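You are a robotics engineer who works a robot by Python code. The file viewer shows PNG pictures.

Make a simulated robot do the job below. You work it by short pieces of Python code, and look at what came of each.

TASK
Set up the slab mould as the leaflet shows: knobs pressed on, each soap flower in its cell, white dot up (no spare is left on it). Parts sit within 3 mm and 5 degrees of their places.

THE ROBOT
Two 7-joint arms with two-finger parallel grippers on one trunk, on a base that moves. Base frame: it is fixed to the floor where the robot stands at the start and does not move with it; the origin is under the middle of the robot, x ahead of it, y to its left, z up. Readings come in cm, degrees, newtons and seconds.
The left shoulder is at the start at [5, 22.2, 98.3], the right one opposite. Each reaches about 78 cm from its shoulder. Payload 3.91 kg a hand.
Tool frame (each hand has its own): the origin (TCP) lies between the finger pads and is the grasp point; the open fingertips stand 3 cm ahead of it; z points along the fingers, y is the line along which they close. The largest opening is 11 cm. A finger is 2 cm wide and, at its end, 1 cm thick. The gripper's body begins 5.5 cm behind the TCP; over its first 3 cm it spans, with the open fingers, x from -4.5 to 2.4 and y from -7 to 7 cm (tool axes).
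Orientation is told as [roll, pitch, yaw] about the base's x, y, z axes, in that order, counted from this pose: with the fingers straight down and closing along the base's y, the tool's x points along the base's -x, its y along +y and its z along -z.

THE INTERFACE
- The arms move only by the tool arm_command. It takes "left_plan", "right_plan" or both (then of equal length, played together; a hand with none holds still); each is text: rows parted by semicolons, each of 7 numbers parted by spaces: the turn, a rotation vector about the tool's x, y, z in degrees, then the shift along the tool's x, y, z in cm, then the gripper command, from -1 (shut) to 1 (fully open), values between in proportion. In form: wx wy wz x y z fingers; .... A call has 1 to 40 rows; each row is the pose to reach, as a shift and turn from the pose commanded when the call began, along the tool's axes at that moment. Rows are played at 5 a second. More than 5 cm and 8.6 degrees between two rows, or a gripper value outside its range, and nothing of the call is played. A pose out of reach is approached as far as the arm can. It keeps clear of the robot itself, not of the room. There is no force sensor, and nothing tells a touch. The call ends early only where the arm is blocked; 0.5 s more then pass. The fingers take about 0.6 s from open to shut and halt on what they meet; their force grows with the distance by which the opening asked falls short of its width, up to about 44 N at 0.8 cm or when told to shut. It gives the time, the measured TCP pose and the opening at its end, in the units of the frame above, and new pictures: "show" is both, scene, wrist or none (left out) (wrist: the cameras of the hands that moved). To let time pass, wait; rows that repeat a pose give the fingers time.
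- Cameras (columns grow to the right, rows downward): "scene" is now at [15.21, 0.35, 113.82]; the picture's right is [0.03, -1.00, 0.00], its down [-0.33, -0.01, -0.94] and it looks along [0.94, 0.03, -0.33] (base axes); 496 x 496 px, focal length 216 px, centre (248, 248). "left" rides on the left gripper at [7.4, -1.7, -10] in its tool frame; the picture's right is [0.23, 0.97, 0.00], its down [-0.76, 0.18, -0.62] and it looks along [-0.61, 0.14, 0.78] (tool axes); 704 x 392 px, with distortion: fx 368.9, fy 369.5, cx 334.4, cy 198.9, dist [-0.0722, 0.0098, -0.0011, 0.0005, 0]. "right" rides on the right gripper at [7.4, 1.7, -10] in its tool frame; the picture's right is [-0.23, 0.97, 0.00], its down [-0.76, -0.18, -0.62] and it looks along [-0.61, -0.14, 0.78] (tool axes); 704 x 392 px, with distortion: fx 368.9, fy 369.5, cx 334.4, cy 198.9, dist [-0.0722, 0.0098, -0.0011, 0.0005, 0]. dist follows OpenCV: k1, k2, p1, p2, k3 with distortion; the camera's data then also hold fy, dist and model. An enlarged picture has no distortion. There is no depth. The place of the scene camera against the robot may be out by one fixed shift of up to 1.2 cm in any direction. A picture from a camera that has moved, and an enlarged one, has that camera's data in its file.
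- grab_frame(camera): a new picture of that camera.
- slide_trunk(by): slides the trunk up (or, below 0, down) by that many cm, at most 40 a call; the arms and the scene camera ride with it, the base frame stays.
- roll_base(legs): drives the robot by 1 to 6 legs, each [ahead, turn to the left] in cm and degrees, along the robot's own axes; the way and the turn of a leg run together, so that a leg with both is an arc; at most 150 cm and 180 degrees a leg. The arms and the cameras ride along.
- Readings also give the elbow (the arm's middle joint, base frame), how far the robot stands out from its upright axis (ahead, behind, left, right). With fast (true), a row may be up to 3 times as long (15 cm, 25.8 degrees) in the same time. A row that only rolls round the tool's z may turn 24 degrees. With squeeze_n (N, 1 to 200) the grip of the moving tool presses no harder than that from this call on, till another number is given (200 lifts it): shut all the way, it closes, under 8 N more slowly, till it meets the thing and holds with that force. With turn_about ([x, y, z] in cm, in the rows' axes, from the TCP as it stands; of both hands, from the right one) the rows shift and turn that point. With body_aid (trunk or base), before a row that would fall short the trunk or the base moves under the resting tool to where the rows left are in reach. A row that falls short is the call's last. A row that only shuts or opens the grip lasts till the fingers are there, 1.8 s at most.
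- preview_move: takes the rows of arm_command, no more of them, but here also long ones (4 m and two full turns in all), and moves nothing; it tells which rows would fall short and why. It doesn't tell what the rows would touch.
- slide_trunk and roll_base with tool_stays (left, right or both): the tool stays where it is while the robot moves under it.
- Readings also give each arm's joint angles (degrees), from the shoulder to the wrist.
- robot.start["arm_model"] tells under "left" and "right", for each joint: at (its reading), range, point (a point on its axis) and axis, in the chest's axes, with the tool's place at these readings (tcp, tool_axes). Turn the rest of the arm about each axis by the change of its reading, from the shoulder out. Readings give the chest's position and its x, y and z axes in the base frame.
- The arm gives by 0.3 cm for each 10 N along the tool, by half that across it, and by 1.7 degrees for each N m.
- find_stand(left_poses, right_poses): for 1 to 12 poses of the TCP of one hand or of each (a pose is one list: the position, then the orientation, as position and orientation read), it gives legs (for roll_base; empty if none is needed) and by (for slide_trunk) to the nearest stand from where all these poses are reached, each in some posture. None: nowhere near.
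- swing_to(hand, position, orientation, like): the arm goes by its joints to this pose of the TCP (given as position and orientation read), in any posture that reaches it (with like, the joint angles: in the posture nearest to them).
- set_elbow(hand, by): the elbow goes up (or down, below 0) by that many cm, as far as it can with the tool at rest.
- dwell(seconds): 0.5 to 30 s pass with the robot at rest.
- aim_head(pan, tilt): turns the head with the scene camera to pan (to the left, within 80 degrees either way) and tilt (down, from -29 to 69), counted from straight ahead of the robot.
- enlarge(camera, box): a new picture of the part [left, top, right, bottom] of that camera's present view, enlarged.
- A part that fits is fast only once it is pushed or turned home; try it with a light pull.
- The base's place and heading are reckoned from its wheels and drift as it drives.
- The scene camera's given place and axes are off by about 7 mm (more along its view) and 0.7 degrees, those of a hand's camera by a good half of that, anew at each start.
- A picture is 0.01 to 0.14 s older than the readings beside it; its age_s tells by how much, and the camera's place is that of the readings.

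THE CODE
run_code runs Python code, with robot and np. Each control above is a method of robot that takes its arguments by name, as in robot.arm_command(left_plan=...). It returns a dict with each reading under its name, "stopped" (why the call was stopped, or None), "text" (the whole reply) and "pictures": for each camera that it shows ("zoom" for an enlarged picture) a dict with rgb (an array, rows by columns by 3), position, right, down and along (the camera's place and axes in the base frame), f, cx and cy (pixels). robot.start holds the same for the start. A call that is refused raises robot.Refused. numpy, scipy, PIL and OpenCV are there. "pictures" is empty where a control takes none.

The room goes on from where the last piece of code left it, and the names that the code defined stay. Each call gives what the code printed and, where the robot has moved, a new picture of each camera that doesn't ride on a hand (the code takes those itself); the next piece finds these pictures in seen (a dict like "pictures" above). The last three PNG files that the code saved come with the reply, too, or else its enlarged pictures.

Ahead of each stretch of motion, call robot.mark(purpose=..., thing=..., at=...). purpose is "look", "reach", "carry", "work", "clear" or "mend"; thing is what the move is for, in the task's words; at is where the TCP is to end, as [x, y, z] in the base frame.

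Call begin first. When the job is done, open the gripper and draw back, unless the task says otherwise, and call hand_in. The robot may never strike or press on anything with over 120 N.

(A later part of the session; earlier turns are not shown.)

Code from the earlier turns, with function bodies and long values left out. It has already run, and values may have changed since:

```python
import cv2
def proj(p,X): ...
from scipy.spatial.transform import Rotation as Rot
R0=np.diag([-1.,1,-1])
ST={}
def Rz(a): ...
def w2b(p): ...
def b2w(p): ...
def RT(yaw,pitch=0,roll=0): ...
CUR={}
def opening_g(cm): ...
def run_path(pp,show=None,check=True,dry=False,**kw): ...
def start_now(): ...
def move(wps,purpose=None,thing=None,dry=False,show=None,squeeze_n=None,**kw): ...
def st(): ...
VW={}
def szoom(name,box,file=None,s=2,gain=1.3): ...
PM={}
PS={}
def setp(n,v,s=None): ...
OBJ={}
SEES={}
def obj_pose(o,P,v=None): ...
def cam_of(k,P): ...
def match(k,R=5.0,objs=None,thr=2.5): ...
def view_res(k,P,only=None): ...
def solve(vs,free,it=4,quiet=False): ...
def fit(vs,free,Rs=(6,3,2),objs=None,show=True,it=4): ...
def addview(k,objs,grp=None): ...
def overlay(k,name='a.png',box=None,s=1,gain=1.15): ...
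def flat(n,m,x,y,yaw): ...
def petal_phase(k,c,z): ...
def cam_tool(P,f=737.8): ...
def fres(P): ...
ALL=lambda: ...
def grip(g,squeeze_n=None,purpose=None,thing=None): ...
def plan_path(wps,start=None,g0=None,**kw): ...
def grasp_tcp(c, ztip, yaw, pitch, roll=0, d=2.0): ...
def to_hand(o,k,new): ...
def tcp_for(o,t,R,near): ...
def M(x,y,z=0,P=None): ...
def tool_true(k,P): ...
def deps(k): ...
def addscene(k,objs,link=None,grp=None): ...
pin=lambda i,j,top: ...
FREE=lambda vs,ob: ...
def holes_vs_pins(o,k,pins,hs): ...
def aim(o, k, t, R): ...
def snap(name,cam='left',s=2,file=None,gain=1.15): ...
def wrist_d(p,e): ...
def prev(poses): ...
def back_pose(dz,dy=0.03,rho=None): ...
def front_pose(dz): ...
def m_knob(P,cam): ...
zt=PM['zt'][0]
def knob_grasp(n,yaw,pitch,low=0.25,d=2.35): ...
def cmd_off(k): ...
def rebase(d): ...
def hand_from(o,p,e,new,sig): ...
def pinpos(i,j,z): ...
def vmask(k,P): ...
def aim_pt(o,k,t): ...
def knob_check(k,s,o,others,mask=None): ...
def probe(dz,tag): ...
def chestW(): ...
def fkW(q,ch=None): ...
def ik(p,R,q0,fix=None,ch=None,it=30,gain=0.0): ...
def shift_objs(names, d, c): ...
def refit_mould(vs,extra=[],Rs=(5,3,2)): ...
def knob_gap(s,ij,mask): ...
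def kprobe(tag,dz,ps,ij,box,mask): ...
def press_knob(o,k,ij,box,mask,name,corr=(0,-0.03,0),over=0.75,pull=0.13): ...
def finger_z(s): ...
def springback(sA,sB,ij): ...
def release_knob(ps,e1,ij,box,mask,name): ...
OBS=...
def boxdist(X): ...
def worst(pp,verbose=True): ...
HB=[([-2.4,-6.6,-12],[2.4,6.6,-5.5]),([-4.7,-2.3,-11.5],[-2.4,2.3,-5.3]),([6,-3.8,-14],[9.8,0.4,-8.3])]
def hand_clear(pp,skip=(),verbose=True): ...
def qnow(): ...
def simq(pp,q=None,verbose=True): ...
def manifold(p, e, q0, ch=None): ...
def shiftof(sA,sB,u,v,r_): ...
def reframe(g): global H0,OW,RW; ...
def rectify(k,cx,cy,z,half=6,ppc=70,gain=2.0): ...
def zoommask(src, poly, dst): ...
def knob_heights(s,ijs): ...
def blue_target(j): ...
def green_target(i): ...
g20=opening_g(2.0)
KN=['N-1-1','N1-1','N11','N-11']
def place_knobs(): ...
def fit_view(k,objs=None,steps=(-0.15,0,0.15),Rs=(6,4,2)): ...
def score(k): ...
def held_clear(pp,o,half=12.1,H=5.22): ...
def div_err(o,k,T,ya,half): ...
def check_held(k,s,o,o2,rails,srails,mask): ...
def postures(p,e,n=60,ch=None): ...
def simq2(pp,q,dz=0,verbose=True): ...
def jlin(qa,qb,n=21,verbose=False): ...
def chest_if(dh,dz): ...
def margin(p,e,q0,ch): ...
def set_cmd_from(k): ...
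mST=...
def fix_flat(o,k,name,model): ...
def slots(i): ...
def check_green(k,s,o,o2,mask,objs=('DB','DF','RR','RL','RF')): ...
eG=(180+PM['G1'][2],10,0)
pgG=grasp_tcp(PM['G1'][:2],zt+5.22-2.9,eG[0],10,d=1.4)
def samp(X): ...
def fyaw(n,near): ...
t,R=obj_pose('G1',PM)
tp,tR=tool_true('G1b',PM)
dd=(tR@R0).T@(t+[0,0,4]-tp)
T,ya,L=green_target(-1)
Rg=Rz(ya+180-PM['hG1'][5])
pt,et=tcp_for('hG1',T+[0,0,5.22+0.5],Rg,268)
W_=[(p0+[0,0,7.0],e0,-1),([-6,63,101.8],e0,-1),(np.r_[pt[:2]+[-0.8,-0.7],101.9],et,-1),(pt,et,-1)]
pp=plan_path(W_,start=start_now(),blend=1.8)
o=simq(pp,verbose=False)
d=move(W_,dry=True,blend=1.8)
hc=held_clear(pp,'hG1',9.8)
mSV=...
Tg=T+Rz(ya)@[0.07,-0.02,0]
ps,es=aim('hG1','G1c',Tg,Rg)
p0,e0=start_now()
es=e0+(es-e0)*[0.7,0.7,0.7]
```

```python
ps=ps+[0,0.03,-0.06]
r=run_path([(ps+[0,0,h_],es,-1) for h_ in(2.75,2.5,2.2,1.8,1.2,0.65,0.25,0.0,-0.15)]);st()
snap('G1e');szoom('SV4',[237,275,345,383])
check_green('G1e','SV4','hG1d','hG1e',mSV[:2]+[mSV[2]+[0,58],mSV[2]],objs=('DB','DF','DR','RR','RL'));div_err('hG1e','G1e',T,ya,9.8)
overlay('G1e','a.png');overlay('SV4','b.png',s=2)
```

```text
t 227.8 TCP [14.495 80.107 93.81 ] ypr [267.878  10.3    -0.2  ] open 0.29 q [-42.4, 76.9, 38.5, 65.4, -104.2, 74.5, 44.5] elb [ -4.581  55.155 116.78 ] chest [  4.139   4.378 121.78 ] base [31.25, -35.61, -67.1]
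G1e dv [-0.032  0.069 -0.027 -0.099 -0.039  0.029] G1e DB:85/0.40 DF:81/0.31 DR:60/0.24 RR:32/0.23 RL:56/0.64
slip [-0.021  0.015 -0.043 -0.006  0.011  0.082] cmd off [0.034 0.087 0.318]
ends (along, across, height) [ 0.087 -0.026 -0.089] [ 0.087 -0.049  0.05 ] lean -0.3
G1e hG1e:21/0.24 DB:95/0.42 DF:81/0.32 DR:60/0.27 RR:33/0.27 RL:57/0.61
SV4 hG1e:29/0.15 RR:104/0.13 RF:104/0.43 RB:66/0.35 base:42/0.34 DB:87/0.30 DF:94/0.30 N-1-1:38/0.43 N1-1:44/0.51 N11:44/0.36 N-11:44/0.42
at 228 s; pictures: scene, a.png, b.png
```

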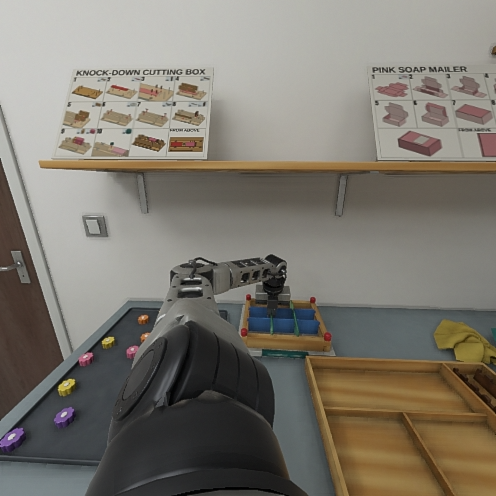

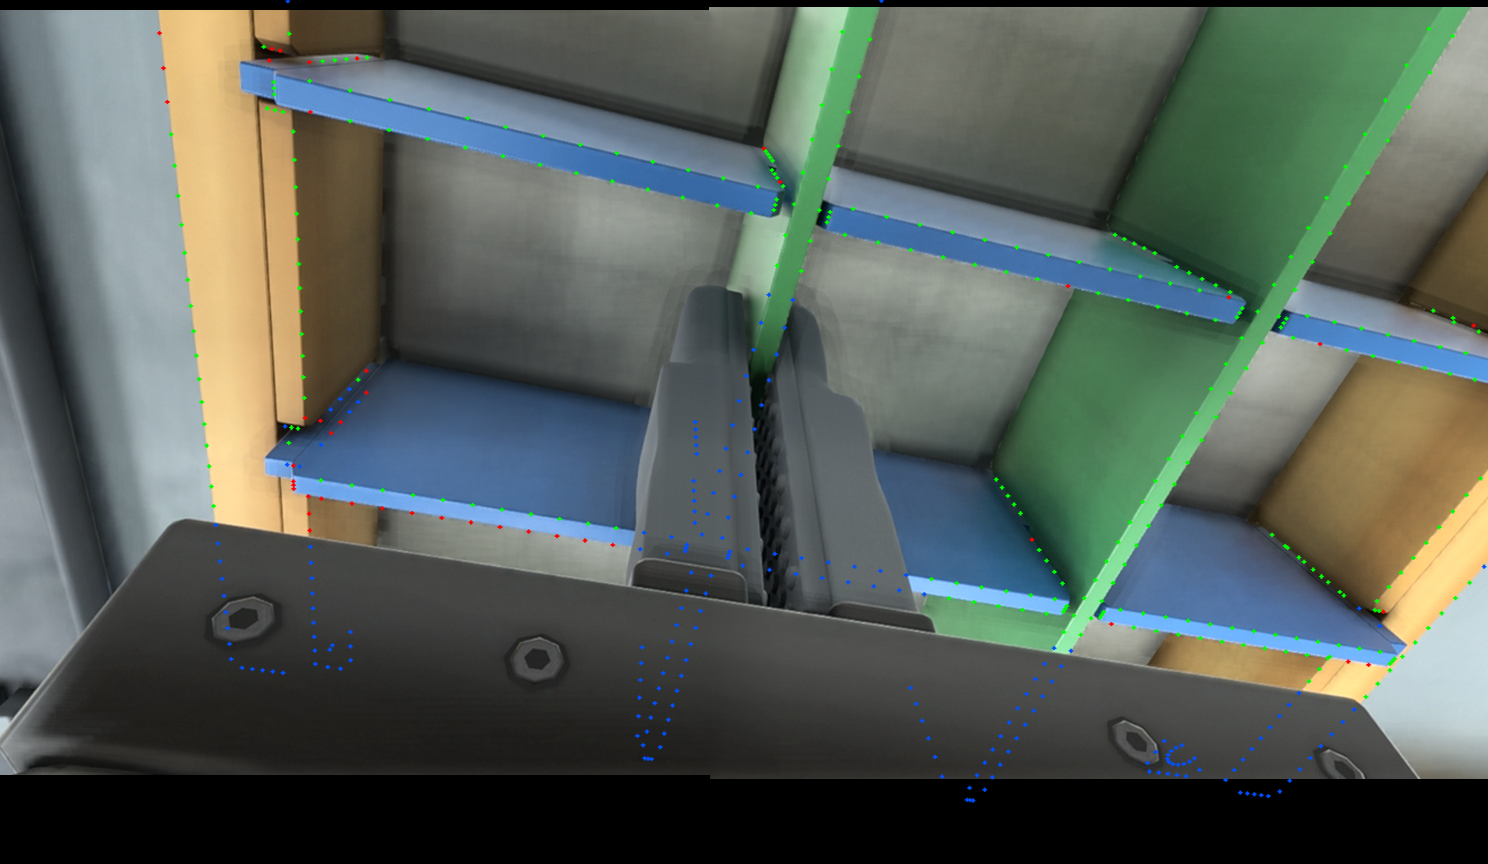

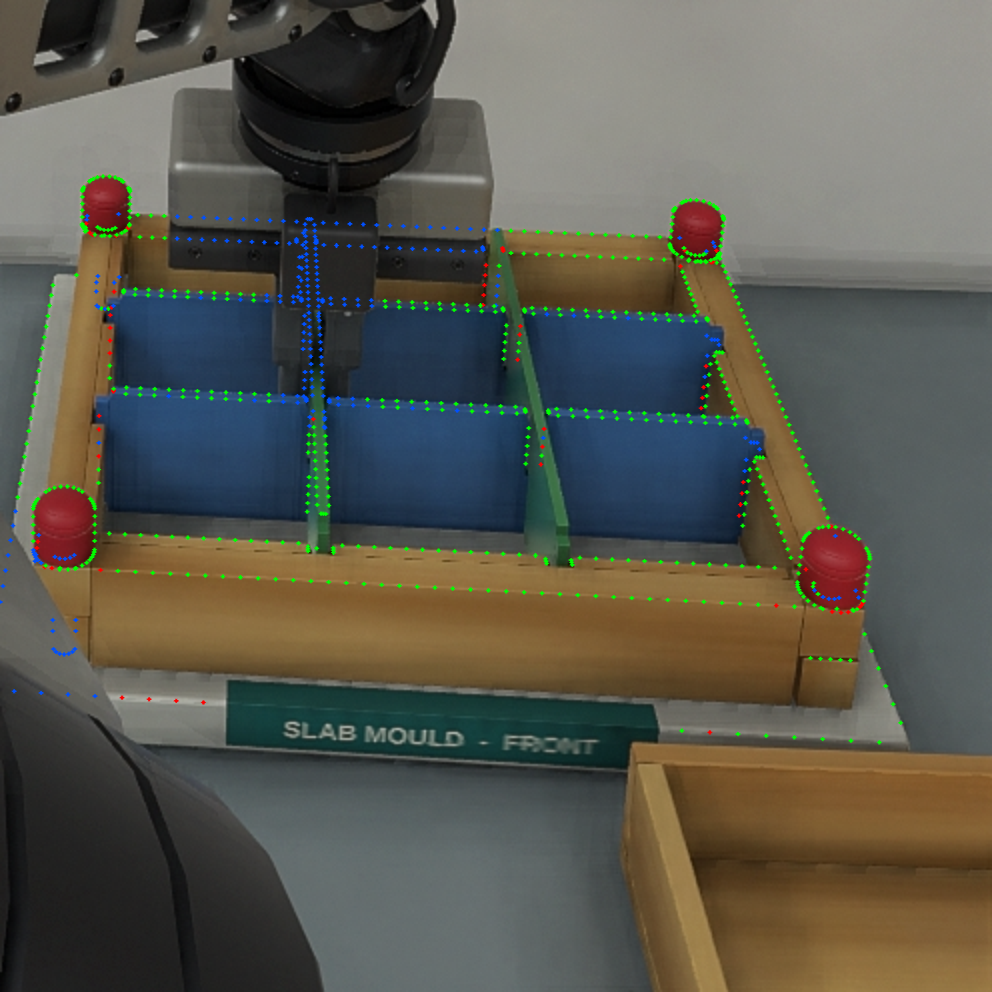

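```python
fix_flat('hG1e','G1e','DL','G');OBS.pop('G1');print(HB)
g44=opening_g(4.5);g36=opening_g(3.65);ZB=PM['zb'][0]
def cell(i,j,z=0): return M(7.89*i,6.4*j,z)
def flower_grasp(n,yw,pit,low=0.35,d=2.3): return grasp_tcp(PM[n][:2],zt+low+np.sin(np.radians(pit)),yw,pit,d=d)
def near_flowers(n,r=16): return [m for m in PM if m in OBJ and OBJ[m][0]=='F' and OBJ[m][1]=='flat' and OBJ[m][2]=='zt' and m not in GONE and np.linalg.norm(PM[m][:2]-PM[n][:2])<r]
GONE=set()
def reach_path(n,yw,pit,lift,gmid):
    p0,e0=start_now();e=np.array([yw,pit,0.]);pre=flower_grasp(n,yw,pit)+[0,0,3.3];top=np.r_[p0[:2],p0[2]+lift]
    f=(top[0]-0.0)/(top[0]-pre[0]);f=min(f,0.7);mid=top+(pre-top)*f;mid[2]=max(top[2],98.6)
    return [(top,e0,gmid),(mid,e0+(e-e0)*f,g44),(pre,e,g44)]
def look_flower(n,k,file='a.png'):
    snap(k);others=[m for m in near_flowers(n) if m!=n];addview(k,[n]+others);PS['dv'+k]=PS['dvB2f'];fit_view(k);old=PM[n].copy();PS.pop(n,None);setp(n,old,[.04,.04,3])
    fit([k],[n,'dv'+k],Rs=(3,2),show=False);print(n,PM[n],'moved',PM[n]-old,'cmd off',cmd_off(k));overlay(k,file)
r=grip(g20,purpose='clear',thing='second green divider')
CUR['cmd']=(CUR['cmd'][0]+[0.02,0.05,0.12],CUR['cmd'][1])
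n='pink1';yw=fyaw(n,357);pit=13;W_=reach_path(n,yw,pit,5.5,g20);print(W_)
pp=plan_path(W_,start=start_now(),blend=2.5);o=simq(pp);worst(pp);hand_clear(pp);print([round(x[2],2) for x in pp]);d=move(W_+[(flower_grasp(n,yw,pit),W_[-1][1],g44)],dry=True,blend=2.5);print(d)
```

```text
DL [14.445 80.615 87.881]
[([-2.4, -6.6, -12], [2.4, 6.6, -5.5]), ([-4.7, -2.3, -11.5], [-2.4, 2.3, -5.3]), ([6, -3.8, -14], [9.8, 0.4, -8.3])]
[(array([14.442, 80.219, 98.981]), array([267.921,   9.924,   0.221]), -0.6363636363636364), (array([ 0.   , 75.779, 98.981]), array([291.837,  10.747,   0.162]), -0.18181818181818177), (array([-39.534,  63.623,  93.366]), array([357.307,  13.   ,   0.   ]), -0.18181818181818177)]
[14.4 80.2 95.9] [ -43.   77.   44.   66. -105.   79.   44.] elb [ -4.7  55.3 116.9] 0.0
[12.6 79.7 98.9] [ -44.   73.   55.   71. -112.   87.   45.] elb [ -6.2  54.5 115.8] 0.0
[ 8.7 78.4 99. ] [ -46.   65.   63.   77. -118.   93.   49.] elb [ -8.8  52.8 113.7] 0.02
[ 4.7 77.2 99. ] [ -49.   59.   70.   82. -121.   96.   52.] elb [-11.2  50.9 112.2] 0.01
[ 0.7 76.  98.9] [ -51.   53.   75.   85. -124.   99.   55.] elb [-13.2  48.9 111.1] 0.0
[-3.3 74.8 98.5] [ -52.   48.   79.   88. -125.  100.   57.] elb [-15.   46.9 110.2] 0.0
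[-7.2 73.6 98. ] [ -54.   43.   82.   89. -127.  100.   59.] elb [-16.5  44.9 109.5] 0.0
[-11.2  72.3  97.4] [ -55.   38.   85.   89. -128.  100.   60.] elb [-17.7  42.9 109. ] 0.0
[-15.1  71.1  96.8] [ -56.   34.   88.   88. -130.  100.   61.] elb [-18.7  41.1 108.8] 0.0
[-19.1  69.9  96.3] [ -57.   31.   90.   86. -131.   99.   62.] elb [-19.5  39.6 108.6] 0.0
[-23.   68.7  95.7] [ -58.   29.   93.   82. -132.   98.   63.] elb [-20.2  38.4 108.7] 0.0
[-27.   67.5  95.2] [ -59.   27.   95.   78. -133.   96.   63.] elb [-20.6  37.5 108.9] 0.0
[-30.9  66.3  94.6] [ -60.   26.   97.   72. -133.   94.   63.] elb [-21.   37.1 109.2] 0.0
[-34.9  65.1  94. ] [ -61.   27.   99.   64. -134.   92.   63.] elb [-21.3  37.1 109.9] 0.0
[-37.9  64.1  93.6] [ -63.   28.  101.   56. -135.   89.   62.] elb [-21.4  37.6 110.6] 0.0
[-39.5  63.6  93.4] [ -64.   29.  102.   52. -135.   88.   62.] elb [-21.4  38.1 111. ] 0.0
worst elbow clearance (5.7, 'tray', 8, array([-3.9, 45.7, 99.9]))
hand body clearance (6.1, 'mould', 0)
[-0.64, -0.64, np.float64(-0.45), np.float64(-0.33), -0.18, -0.18, -0.18, -0.18, -0.18, -0.18, -0.18, -0.18, -0.18, -0.18, -0.18, -0.18]
(17, 'every row is in reach')
at 229 s; pictures: scene
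```

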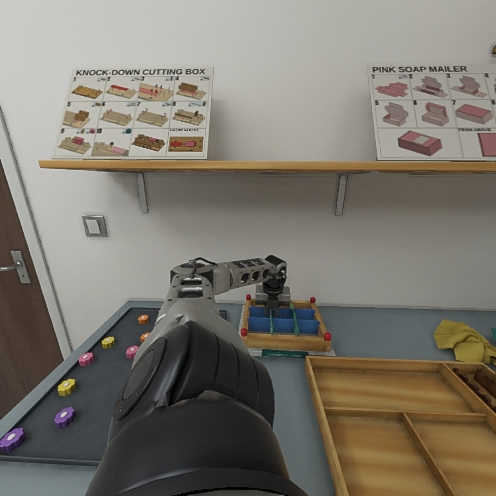

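```python
def reach_flower(n,yw,pit,thing,ztop_=98.6,dry=False):
    p0,e0=start_now();g0=CUR['g'];e=np.array([yw,pit,0.]);pre=flower_grasp(n,yw,pit)+[0,0,3.3];top=np.r_[p0[:2],ztop_]
    a=plan_path([(top,e0,g0)],start=(p0,e0),vmax=3.2)
    f=min(0.75,(top[0]+0.5)/(top[0]-pre[0]));mid=top+(pre-top)*f;mid[2]=ztop_+0.4
    b=plan_path([(mid,e0+(e-e0)*f,g44),(pre,e,g44)],start=(top,e0),g0=g0,blend=4);b=[(p,e_,g0 if i==0 else g44) for i,(p,e_,g) in enumerate(b)]
    pp=a+b;o=simq(pp,verbose=False);print('rows',len(a),len(b),'sim end q',o[-1][0].round(),'elbow min',round(min(x[1][2] for x in o),1),'err',round(max(x[2] for x in o),2));hand_clear(pp[len(a):],skip=('tray',))
    d=run_path(pp+[(flower_grasp(n,yw,pit),e,g44)],dry=True);print(d)
    if dry or 'every row' not in d: return None
    robot.mark(purpose='reach',thing=thing,at=[round(float(v),2) for v in w2b(pre)]);r=run_path(pp);print(r['stopped']);st();return r
reach_flower(n,yw,pit,'pink soap flower, back left');look_flower(n,'F1a');szoom('SW1',[237,275,345,383],'b.png')
```

```text
rows 3 15 sim end q [ -63.   29.  102.   52. -135.   88.   62.] elbow min 108.6 err 0.01
hand body clearance (8.9, 'mould', 0)
every row is in reach
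None
t 232.7 TCP [-39.389  63.504  93.59 ] ypr [356.978  13.1     0.1  ] open 4.5 q [-62.7, 28.6, 103.7, 52.1, -136.8, 88.5, 60.8] elb [-21.029  38.197 110.72 ] chest [  3.985   4.427 121.85 ] base [31.26, -35.61, -67.1]
F1a dv [-0.189 -0.011  0.052 -0.062  0.003  0.076] F1a pink1:53/0.33 yellow2:22/0.21 yellow1:54/0.24
pink1 [-40.042  63.644  19.716] moved [ 0.009 -0.003 -0.09 ] cmd off [-0.033 -0.199  0.081]
F1a pink1:53/0.25 yellow2:22/0.20 yellow1:54/0.24
at 233 s; pictures: scene, a.png, b.png
```

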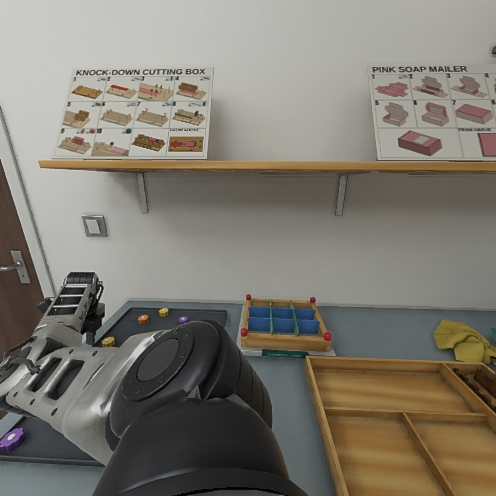

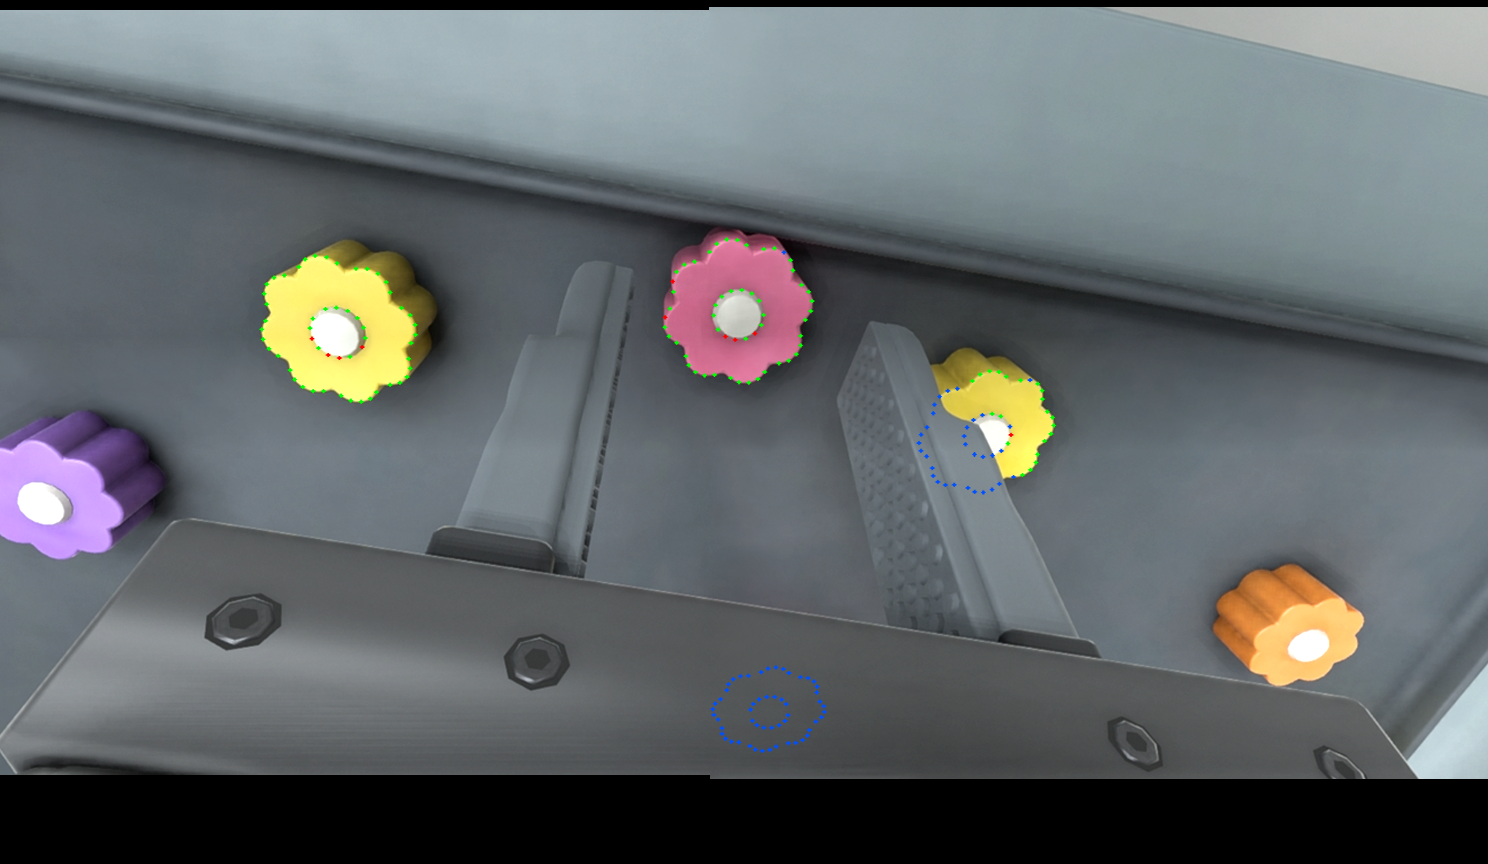

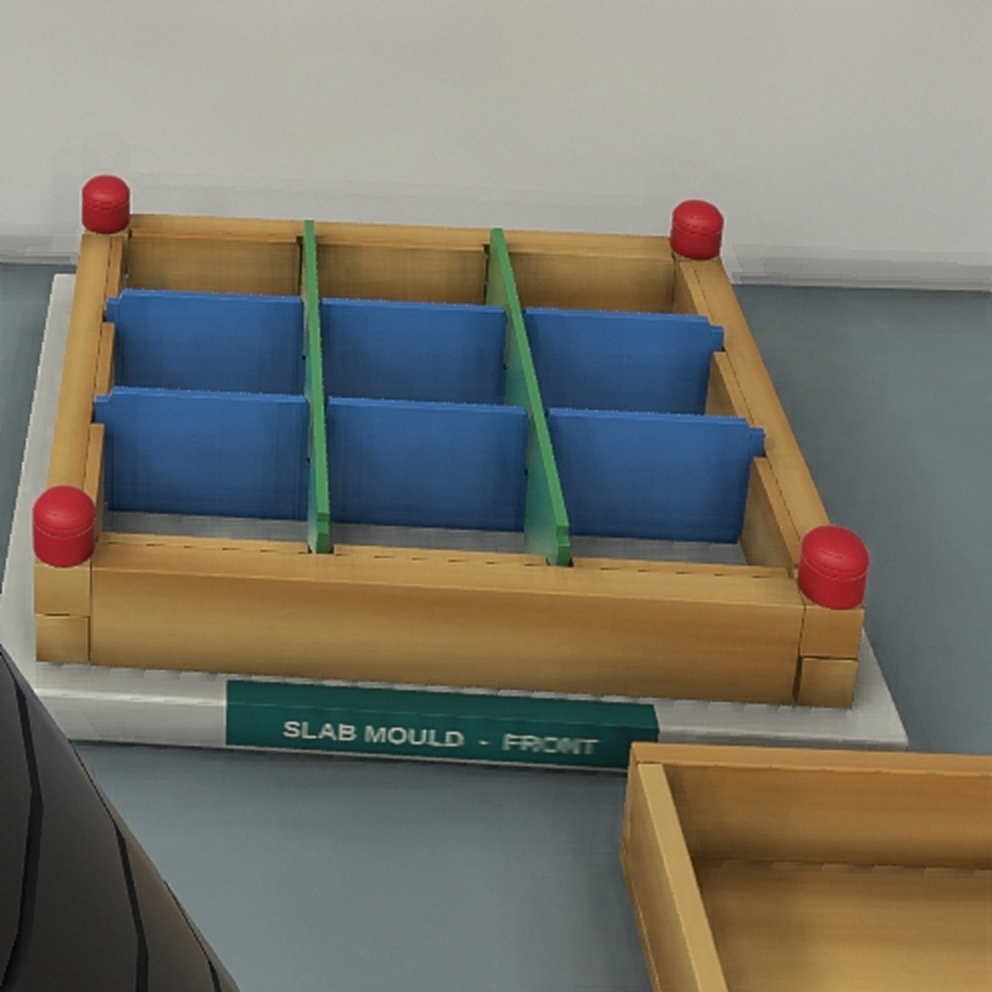

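```python
def take_flower(n,k,pit,thing,h):
    yw=fyaw(n,start_now()[1][0]);e=np.array([yw,pit,0.]);pg=flower_grasp(n,yw,pit);off=cmd_off(k)
    r=move([(pg-off*[1,1,0.5],e,g44)],'reach',thing,vmax=3);assert not r['stopped']
    r=grip(-1,squeeze_n=18);st();hand_from(n,pg+off*[0,0,0.5],e,h,[.12,.05,.15,.8,1.2,2.]);GONE.add(n);print(h,PM[h])
    assert 2.8<ST['left_opening']<3.5
take_flower('pink1','F1a',13,'pink soap flower, back left','hF1');snap('F1g',file='a.png')
def flower_R(h,yaw):
    # flower upright with flat sides to the walls, nearest to how the hand holds it at this yaw
    Rh=Rot.from_euler('xyz',PM[h][3:6],degrees=True).as_matrix();R=RT(yaw,-np.degrees(0)+start_now()[1][1],0)@R0@Rh;a=np.degrees(np.arctan2(R[1,0],R[0,0]));a0=PM['base'][2]+22.5
    return Rz(a0+45*np.round((a-a0)/45))
def carry_flower(h,i,j,thing,dry=False):
    p0,e0=start_now();Rf=flower_R(h,268.1);pt,et=tcp_for(h,cell(i,j,5.22+0.9),Rf,268);zc=max(pt[2]+1.0,99.6);print('hover',pt,et,'d',round(wrist_d(pt,et),1))
    f=min(0.7,(0.5-p0[0])/(pt[0]-p0[0]));mid=p0+(pt-p0)*f;mid[2]=zc
    W_=[(p0+[0,0,4.5],e0,-1),(mid,e0+(et-e0)*min(1,f*1.15),-1),(np.r_[(pt+(mid-pt)*0.12)[:2],zc],et,-1),(pt,et,-1)]
    pp=plan_path(W_,start=start_now(),blend=2.5);o=simq(pp,verbose=False);print('rows',len(pp),'sim end q',o[-1][0].round(),'elbow min',round(min(x[1][2] for x in o),1),'err',round(max(x[2] for x in o),2));hand_clear(pp,skip=('tray',))
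    zmin=min([p[2]-(pt[2]-ZB-6.12) for p,e,g in pp if p[0]>1.5]);print('flower bottom over mould >=',round(zmin,2))
    d=run_path(pp+[(pt-[0,0,3],et,-1),(pt-[0,0,6.2],et,-1)],dry=True);print(d)
    if dry or 'every row' not in d:return None
    robot.mark(purpose='carry',thing=thing,at=[round(float(v),2) for v in w2b(pt-[0,0,6.12])]);r=run_path(pp);print(r['stopped']);st();return r
carry_flower('hF1',-1,1,'',dry=True)
```

```text
t 234.6 TCP [-39.483  63.654  90.15 ] ypr [356.978  13.2     0.1  ] open 3.26 q [-60.0, 29.5, 100.5, 47.8, -137.6, 83.6, 60.2] elb [-20.617  38.496 109.8  ] chest [  3.983   4.417 121.85 ] base [31.26, -35.61, -67.1]
hF1 [  0.292   0.     -3.564  -5.049 -11.995  23.031]
hover [10.643 86.584 97.917] [268.146  13.      0.   ] d 55.7
rows 16 sim end q [-40.  85.  34.  44. -94.  72.  29.] elbow min 109.5 err 0.01
hand body clearance (2.7, 'wall', 15)
flower bottom over mould >= 94.38
every row is in reach
at 235 s; pictures: scene, a.png
```

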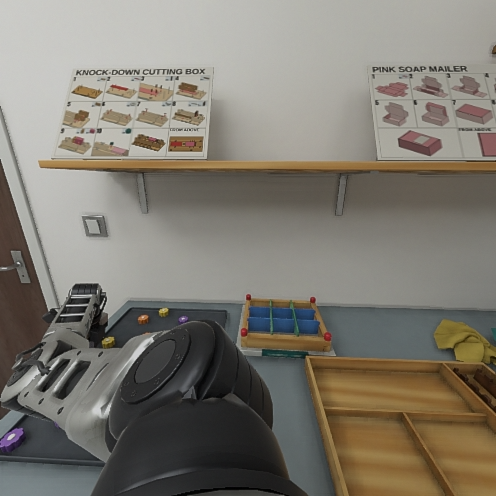

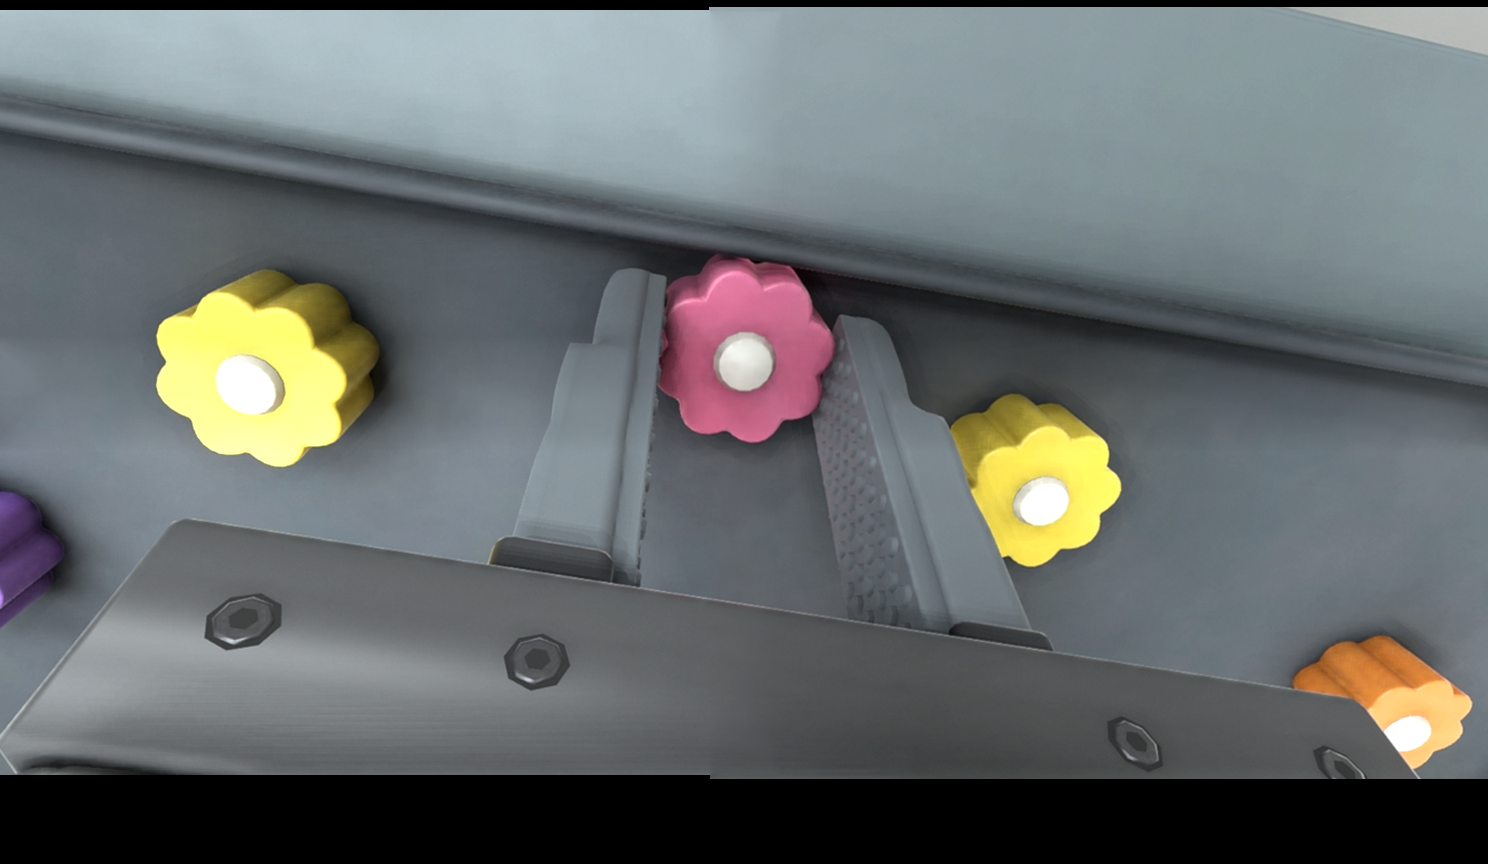

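```python
GRID=['DB','DF','DL','DR','RL','RR','RB','RF']
def look_cell(h,k,i,j,file='a.png',placed=()):
    snap(k);addview(k,GRID+list(placed));PS['dv'+k]=PS['dvB2f'];c=cam_of(k,PM);t,R=obj_pose(h,PM,k);a=np.radians(np.arange(0,360,15))
    X=np.concatenate([t+np.c_[1.9*np.cos(a),1.9*np.sin(a),z+0*a]@R.T for z in(0,1.8)]);VW[k]['mask']=[cv2.convexHull(proj(c,X).astype(np.float32))[:,0]]
    fit_view(k);VW[k]['mask']=[];SEES[k]=[h];old=PM[h].copy();fit([k],[h],Rs=(8,5,3,2),show=False);SEES[k]=[h]+GRID+list(placed)
    for o in GRID+list(placed): pass
    t,R=obj_pose(h,PM,k);ya=np.degrees(np.arctan2(R[1,0],R[0,0]))-PM['base'][2]
    print('in-hand change',PM[h]-old,'| flower - cell',Rz(PM['base'][2]).T@(t-cell(i,j)),'phase err',round(ya%45-22.5,1),'tilt',np.degrees(R[:2,2]).round(1),'cmd off',cmd_off(k));overlay(k,file)
carry_flower('hF1',-1,1,'pink soap flower, back left');look_cell('hF1','F1b',-1,1);szoom('SW2',[237,265,345,373],'b.png')
```

```text
hover [10.643 86.584 97.917] [268.146  13.      0.   ] d 55.7
rows 16 sim end q [-40.  85.  34.  44. -94.  72.  29.] elbow min 109.5 err 0.01
hand body clearance (2.7, 'wall', 15)
flower bottom over mould >= 94.38
every row is in reach
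None
t 238.3 TCP [10.549 86.626 97.93 ] ypr [268.178  13.4    -0.3  ] open 3.24 q [-38.8, 84.2, 34.8, 45.1, -97.0, 72.4, 29.1] elb [ -1.655  56.326 119.3  ] chest [  4.096   4.529 121.99 ] base [31.26, -35.61, -67.1]
F1b dv [-0.089 -0.002 -0.008  0.058  0.12   0.209] F1b DB:25/0.86 DF:2/1.51 DL:26/0.23 DR:51/0.45 RL:36/0.43 RR:48/0.16 RB:90/0.39
in-hand change [-0.033 -0.013  0.065 -0.069 -0.327  0.241] | flower - cell [-0.189  0.083  6.104] phase err 0.5 tilt [ 0.2 -0. ] cmd off [-0.152  0.048 -0.09 ]
F1b hF1:38/0.20 DB:25/0.86 DF:2/1.51 DL:26/0.23 DR:51/0.45 RL:36/0.43 RR:48/0.16 RB:90/0.39
at 238 s; pictures: scene, a.png, b.png
```

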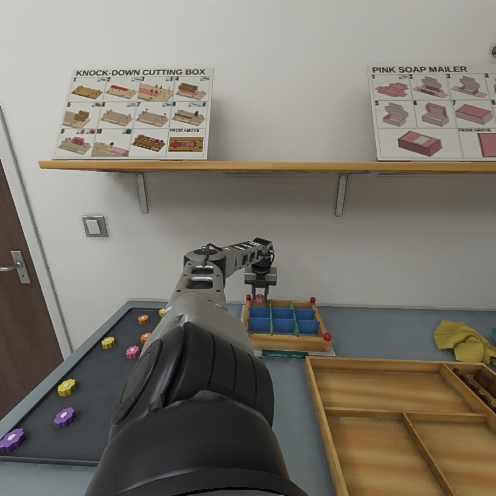

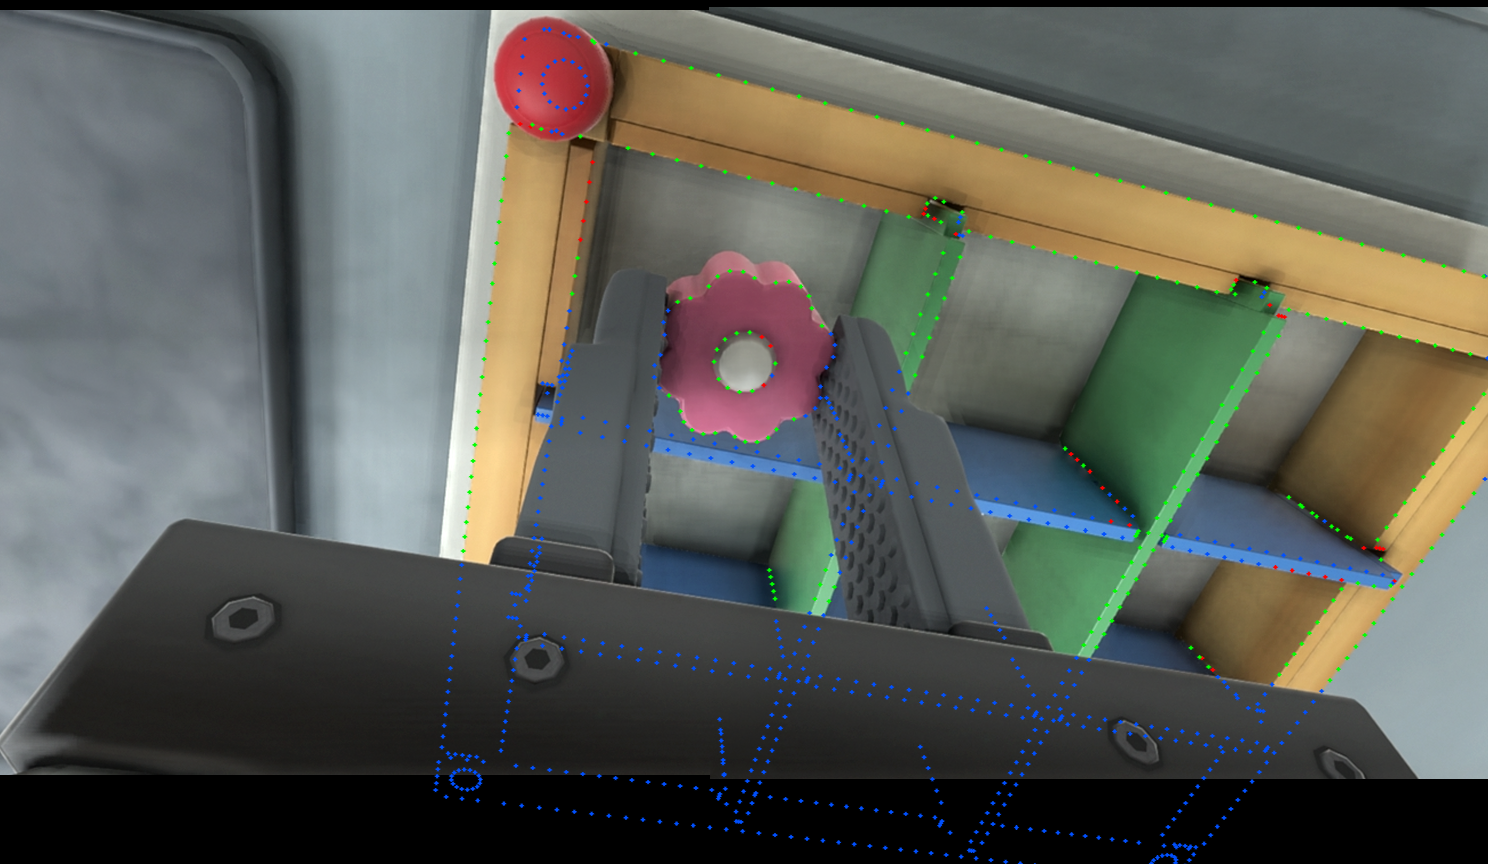

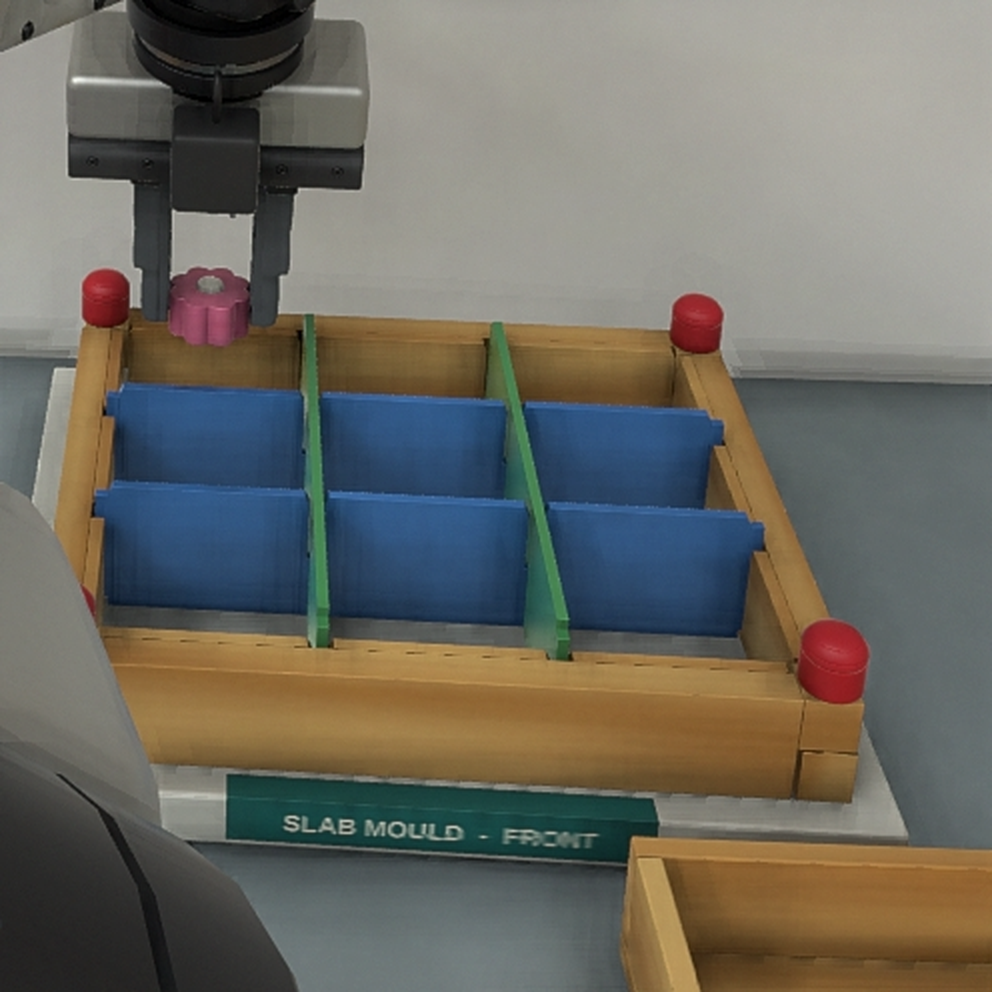

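```python
addscene('SW1',GRID+['base']+KN);VW['SW1']['mask']=mST[:2]
addscene('SW2',GRID+['base','hF1']+KN[1:],'F1b');VW['SW2']['mask']=[np.array(p)/2 for p in([(0,480),(60,530),(165,770),(165,830),(300,992),(0,992)],[(626,836),(992,850),(992,992),(630,992)],[(60,0),(375,0),(365,195),(297,195),(280,328),(252,328),(252,215),(170,215),(168,325),(138,325),(130,185),(62,180)])]
fit(['SW1','SW2'],['dvSW1','dvSW2'],Rs=(4,3,2),objs=GRID+['base']+KN,show=False)
old={o:PM[o].copy() for o in GRID}
fit(['F1b'],['DB'],Rs=(7,5,3),objs=['DB'],show=False)
V=['F1b','SW1','SW2'];fit(V,['dv'+k for k in V]+['DB','DF','DL','DR','hF1'],Rs=(5,3,2),show=False)
for o in GRID[:4]:print(o,PM[o],PM[o]-old[o])
t,R=obj_pose('hF1',PM,'F1b');print(Rz(PM['base'][2]).T@(t-cell(-1,1)),PM['dvF1b'],cmd_off('F1b'))
overlay('F1b','a.png');overlay('SW2','b.png',s=2)
```

```text
DB [ 18.488  83.591 178.13 ] [ 0.007 -0.101  0.169]
DF [18.266 77.222 -1.948] [-0.017 -0.034 -0.04 ]
DL [14.465 80.538 87.979] [ 0.02  -0.077  0.098]
DR [22.373 80.269 88.015] [-0.004 -0.042  0.006]
[-0.182  0.062  6.084] [-0.084  0.003 -0.004  0.016  0.142  0.181] [-0.148  0.052 -0.087]
F1b hF1:38/0.16 DB:75/0.30 DF:2/0.58 DL:23/0.23 DR:51/0.29 RL:35/0.41 RR:46/0.20 RB:89/0.27
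SW2 DB:103/0.39 DF:105/0.26 DL:97/0.21 DR:100/0.08 RL:101/0.19 RR:108/0.14 RB:102/0.27 RF:95/0.42 base:29/0.29 hF1:41/0.50 N1-1:44/0.54 N11:44/0.30 N-11:40/0.45
at 238 s; pictures: a.png, b.png
```

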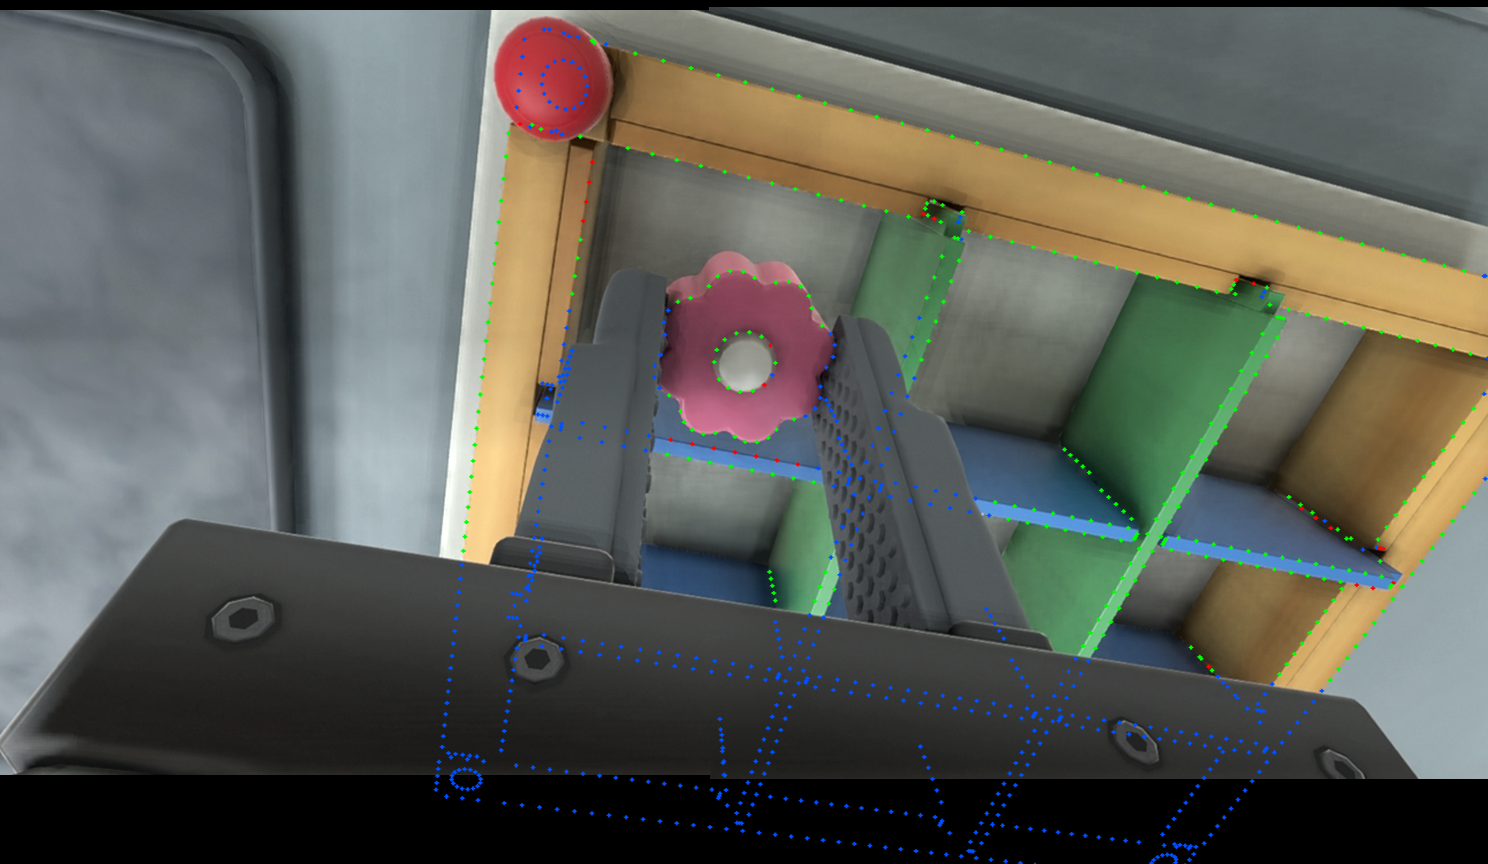

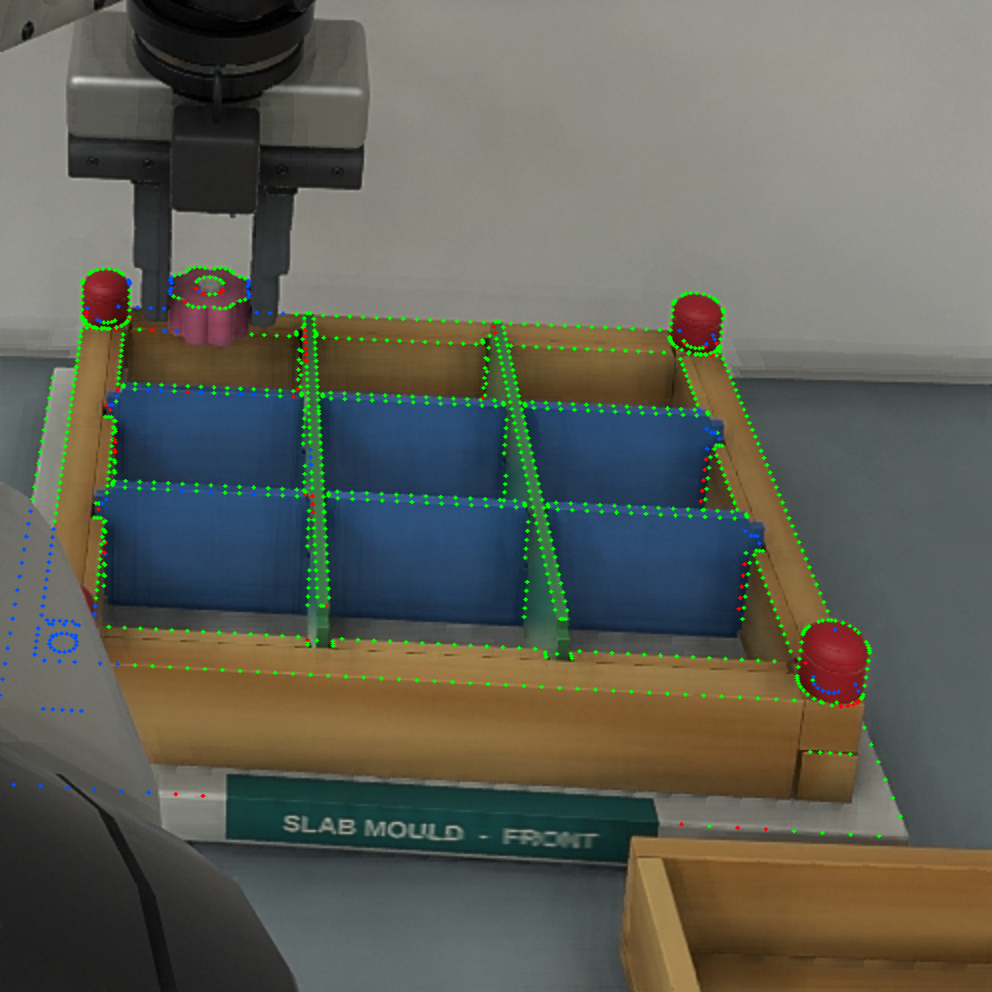

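```python
def lower_flower(h,k,i,j,thing,bias=(0,0,0),press=0.06):
    t,R=obj_pose(h,PM,k);a=np.degrees(np.arctan2(R[1,0],R[0,0]));a0=PM['base'][2]+22.5;da=a0+45*np.round((a-a0)/45)-a;p0,e0=VW[k]['cmd']
    da=np.clip(da,-2.5,2.5);da=0 if abs(da)<1.2 else da
    ps,es=aim(h,k,cell(i,j)+bias,Rz(da)@R);H=p0[2]-ps[2]
    robot.mark(purpose='carry',thing=thing,at=[round(float(v),2) for v in w2b(ps)])
    r=run_path([(ps+[0,0,z],es,-1) for z in(H-0.5,H-1.7,H-3.2,1.6,0.7,0.2,-press)]);print(r['stopped']);st();return ps,es
ps,es=lower_flower('hF1','F1b',-1,1,'pink soap flower, back left');look_cell('hF1','F1c',-1,1)
```

```text
None
t 240.0 TCP [10.906 86.467 91.75 ] ypr [268.178  13.3    -0.2  ] open 3.24 q [-64.1, 97.0, 14.1, 39.6, -51.6, 51.1, 22.8] elb [  2.52   56.886 121.89 ] chest [  4.114   4.515 121.99 ] base [31.26, -35.61, -67.1]
F1c dv [-0.104 -0.001  0.08   0.028 -0.059  0.155] F1c DB:15/0.35 DL:17/0.63 DR:22/0.36 RL:46/0.62 RR:2/1.38 RB:60/0.33
in-hand change [-0.02  -0.009  0.01   0.312  0.507 -0.157] | flower - cell [ 0.116 -0.049  0.057] phase err 0.3 tilt [0.1 0. ] cmd off [-0.032 -0.014  0.017]
F1c hF1:40/0.40 DB:15/0.35 DL:17/0.63 DR:22/0.36 RL:46/0.62 RR:2/1.38 RB:60/0.33
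at 240 s; pictures: scene, a.png
```

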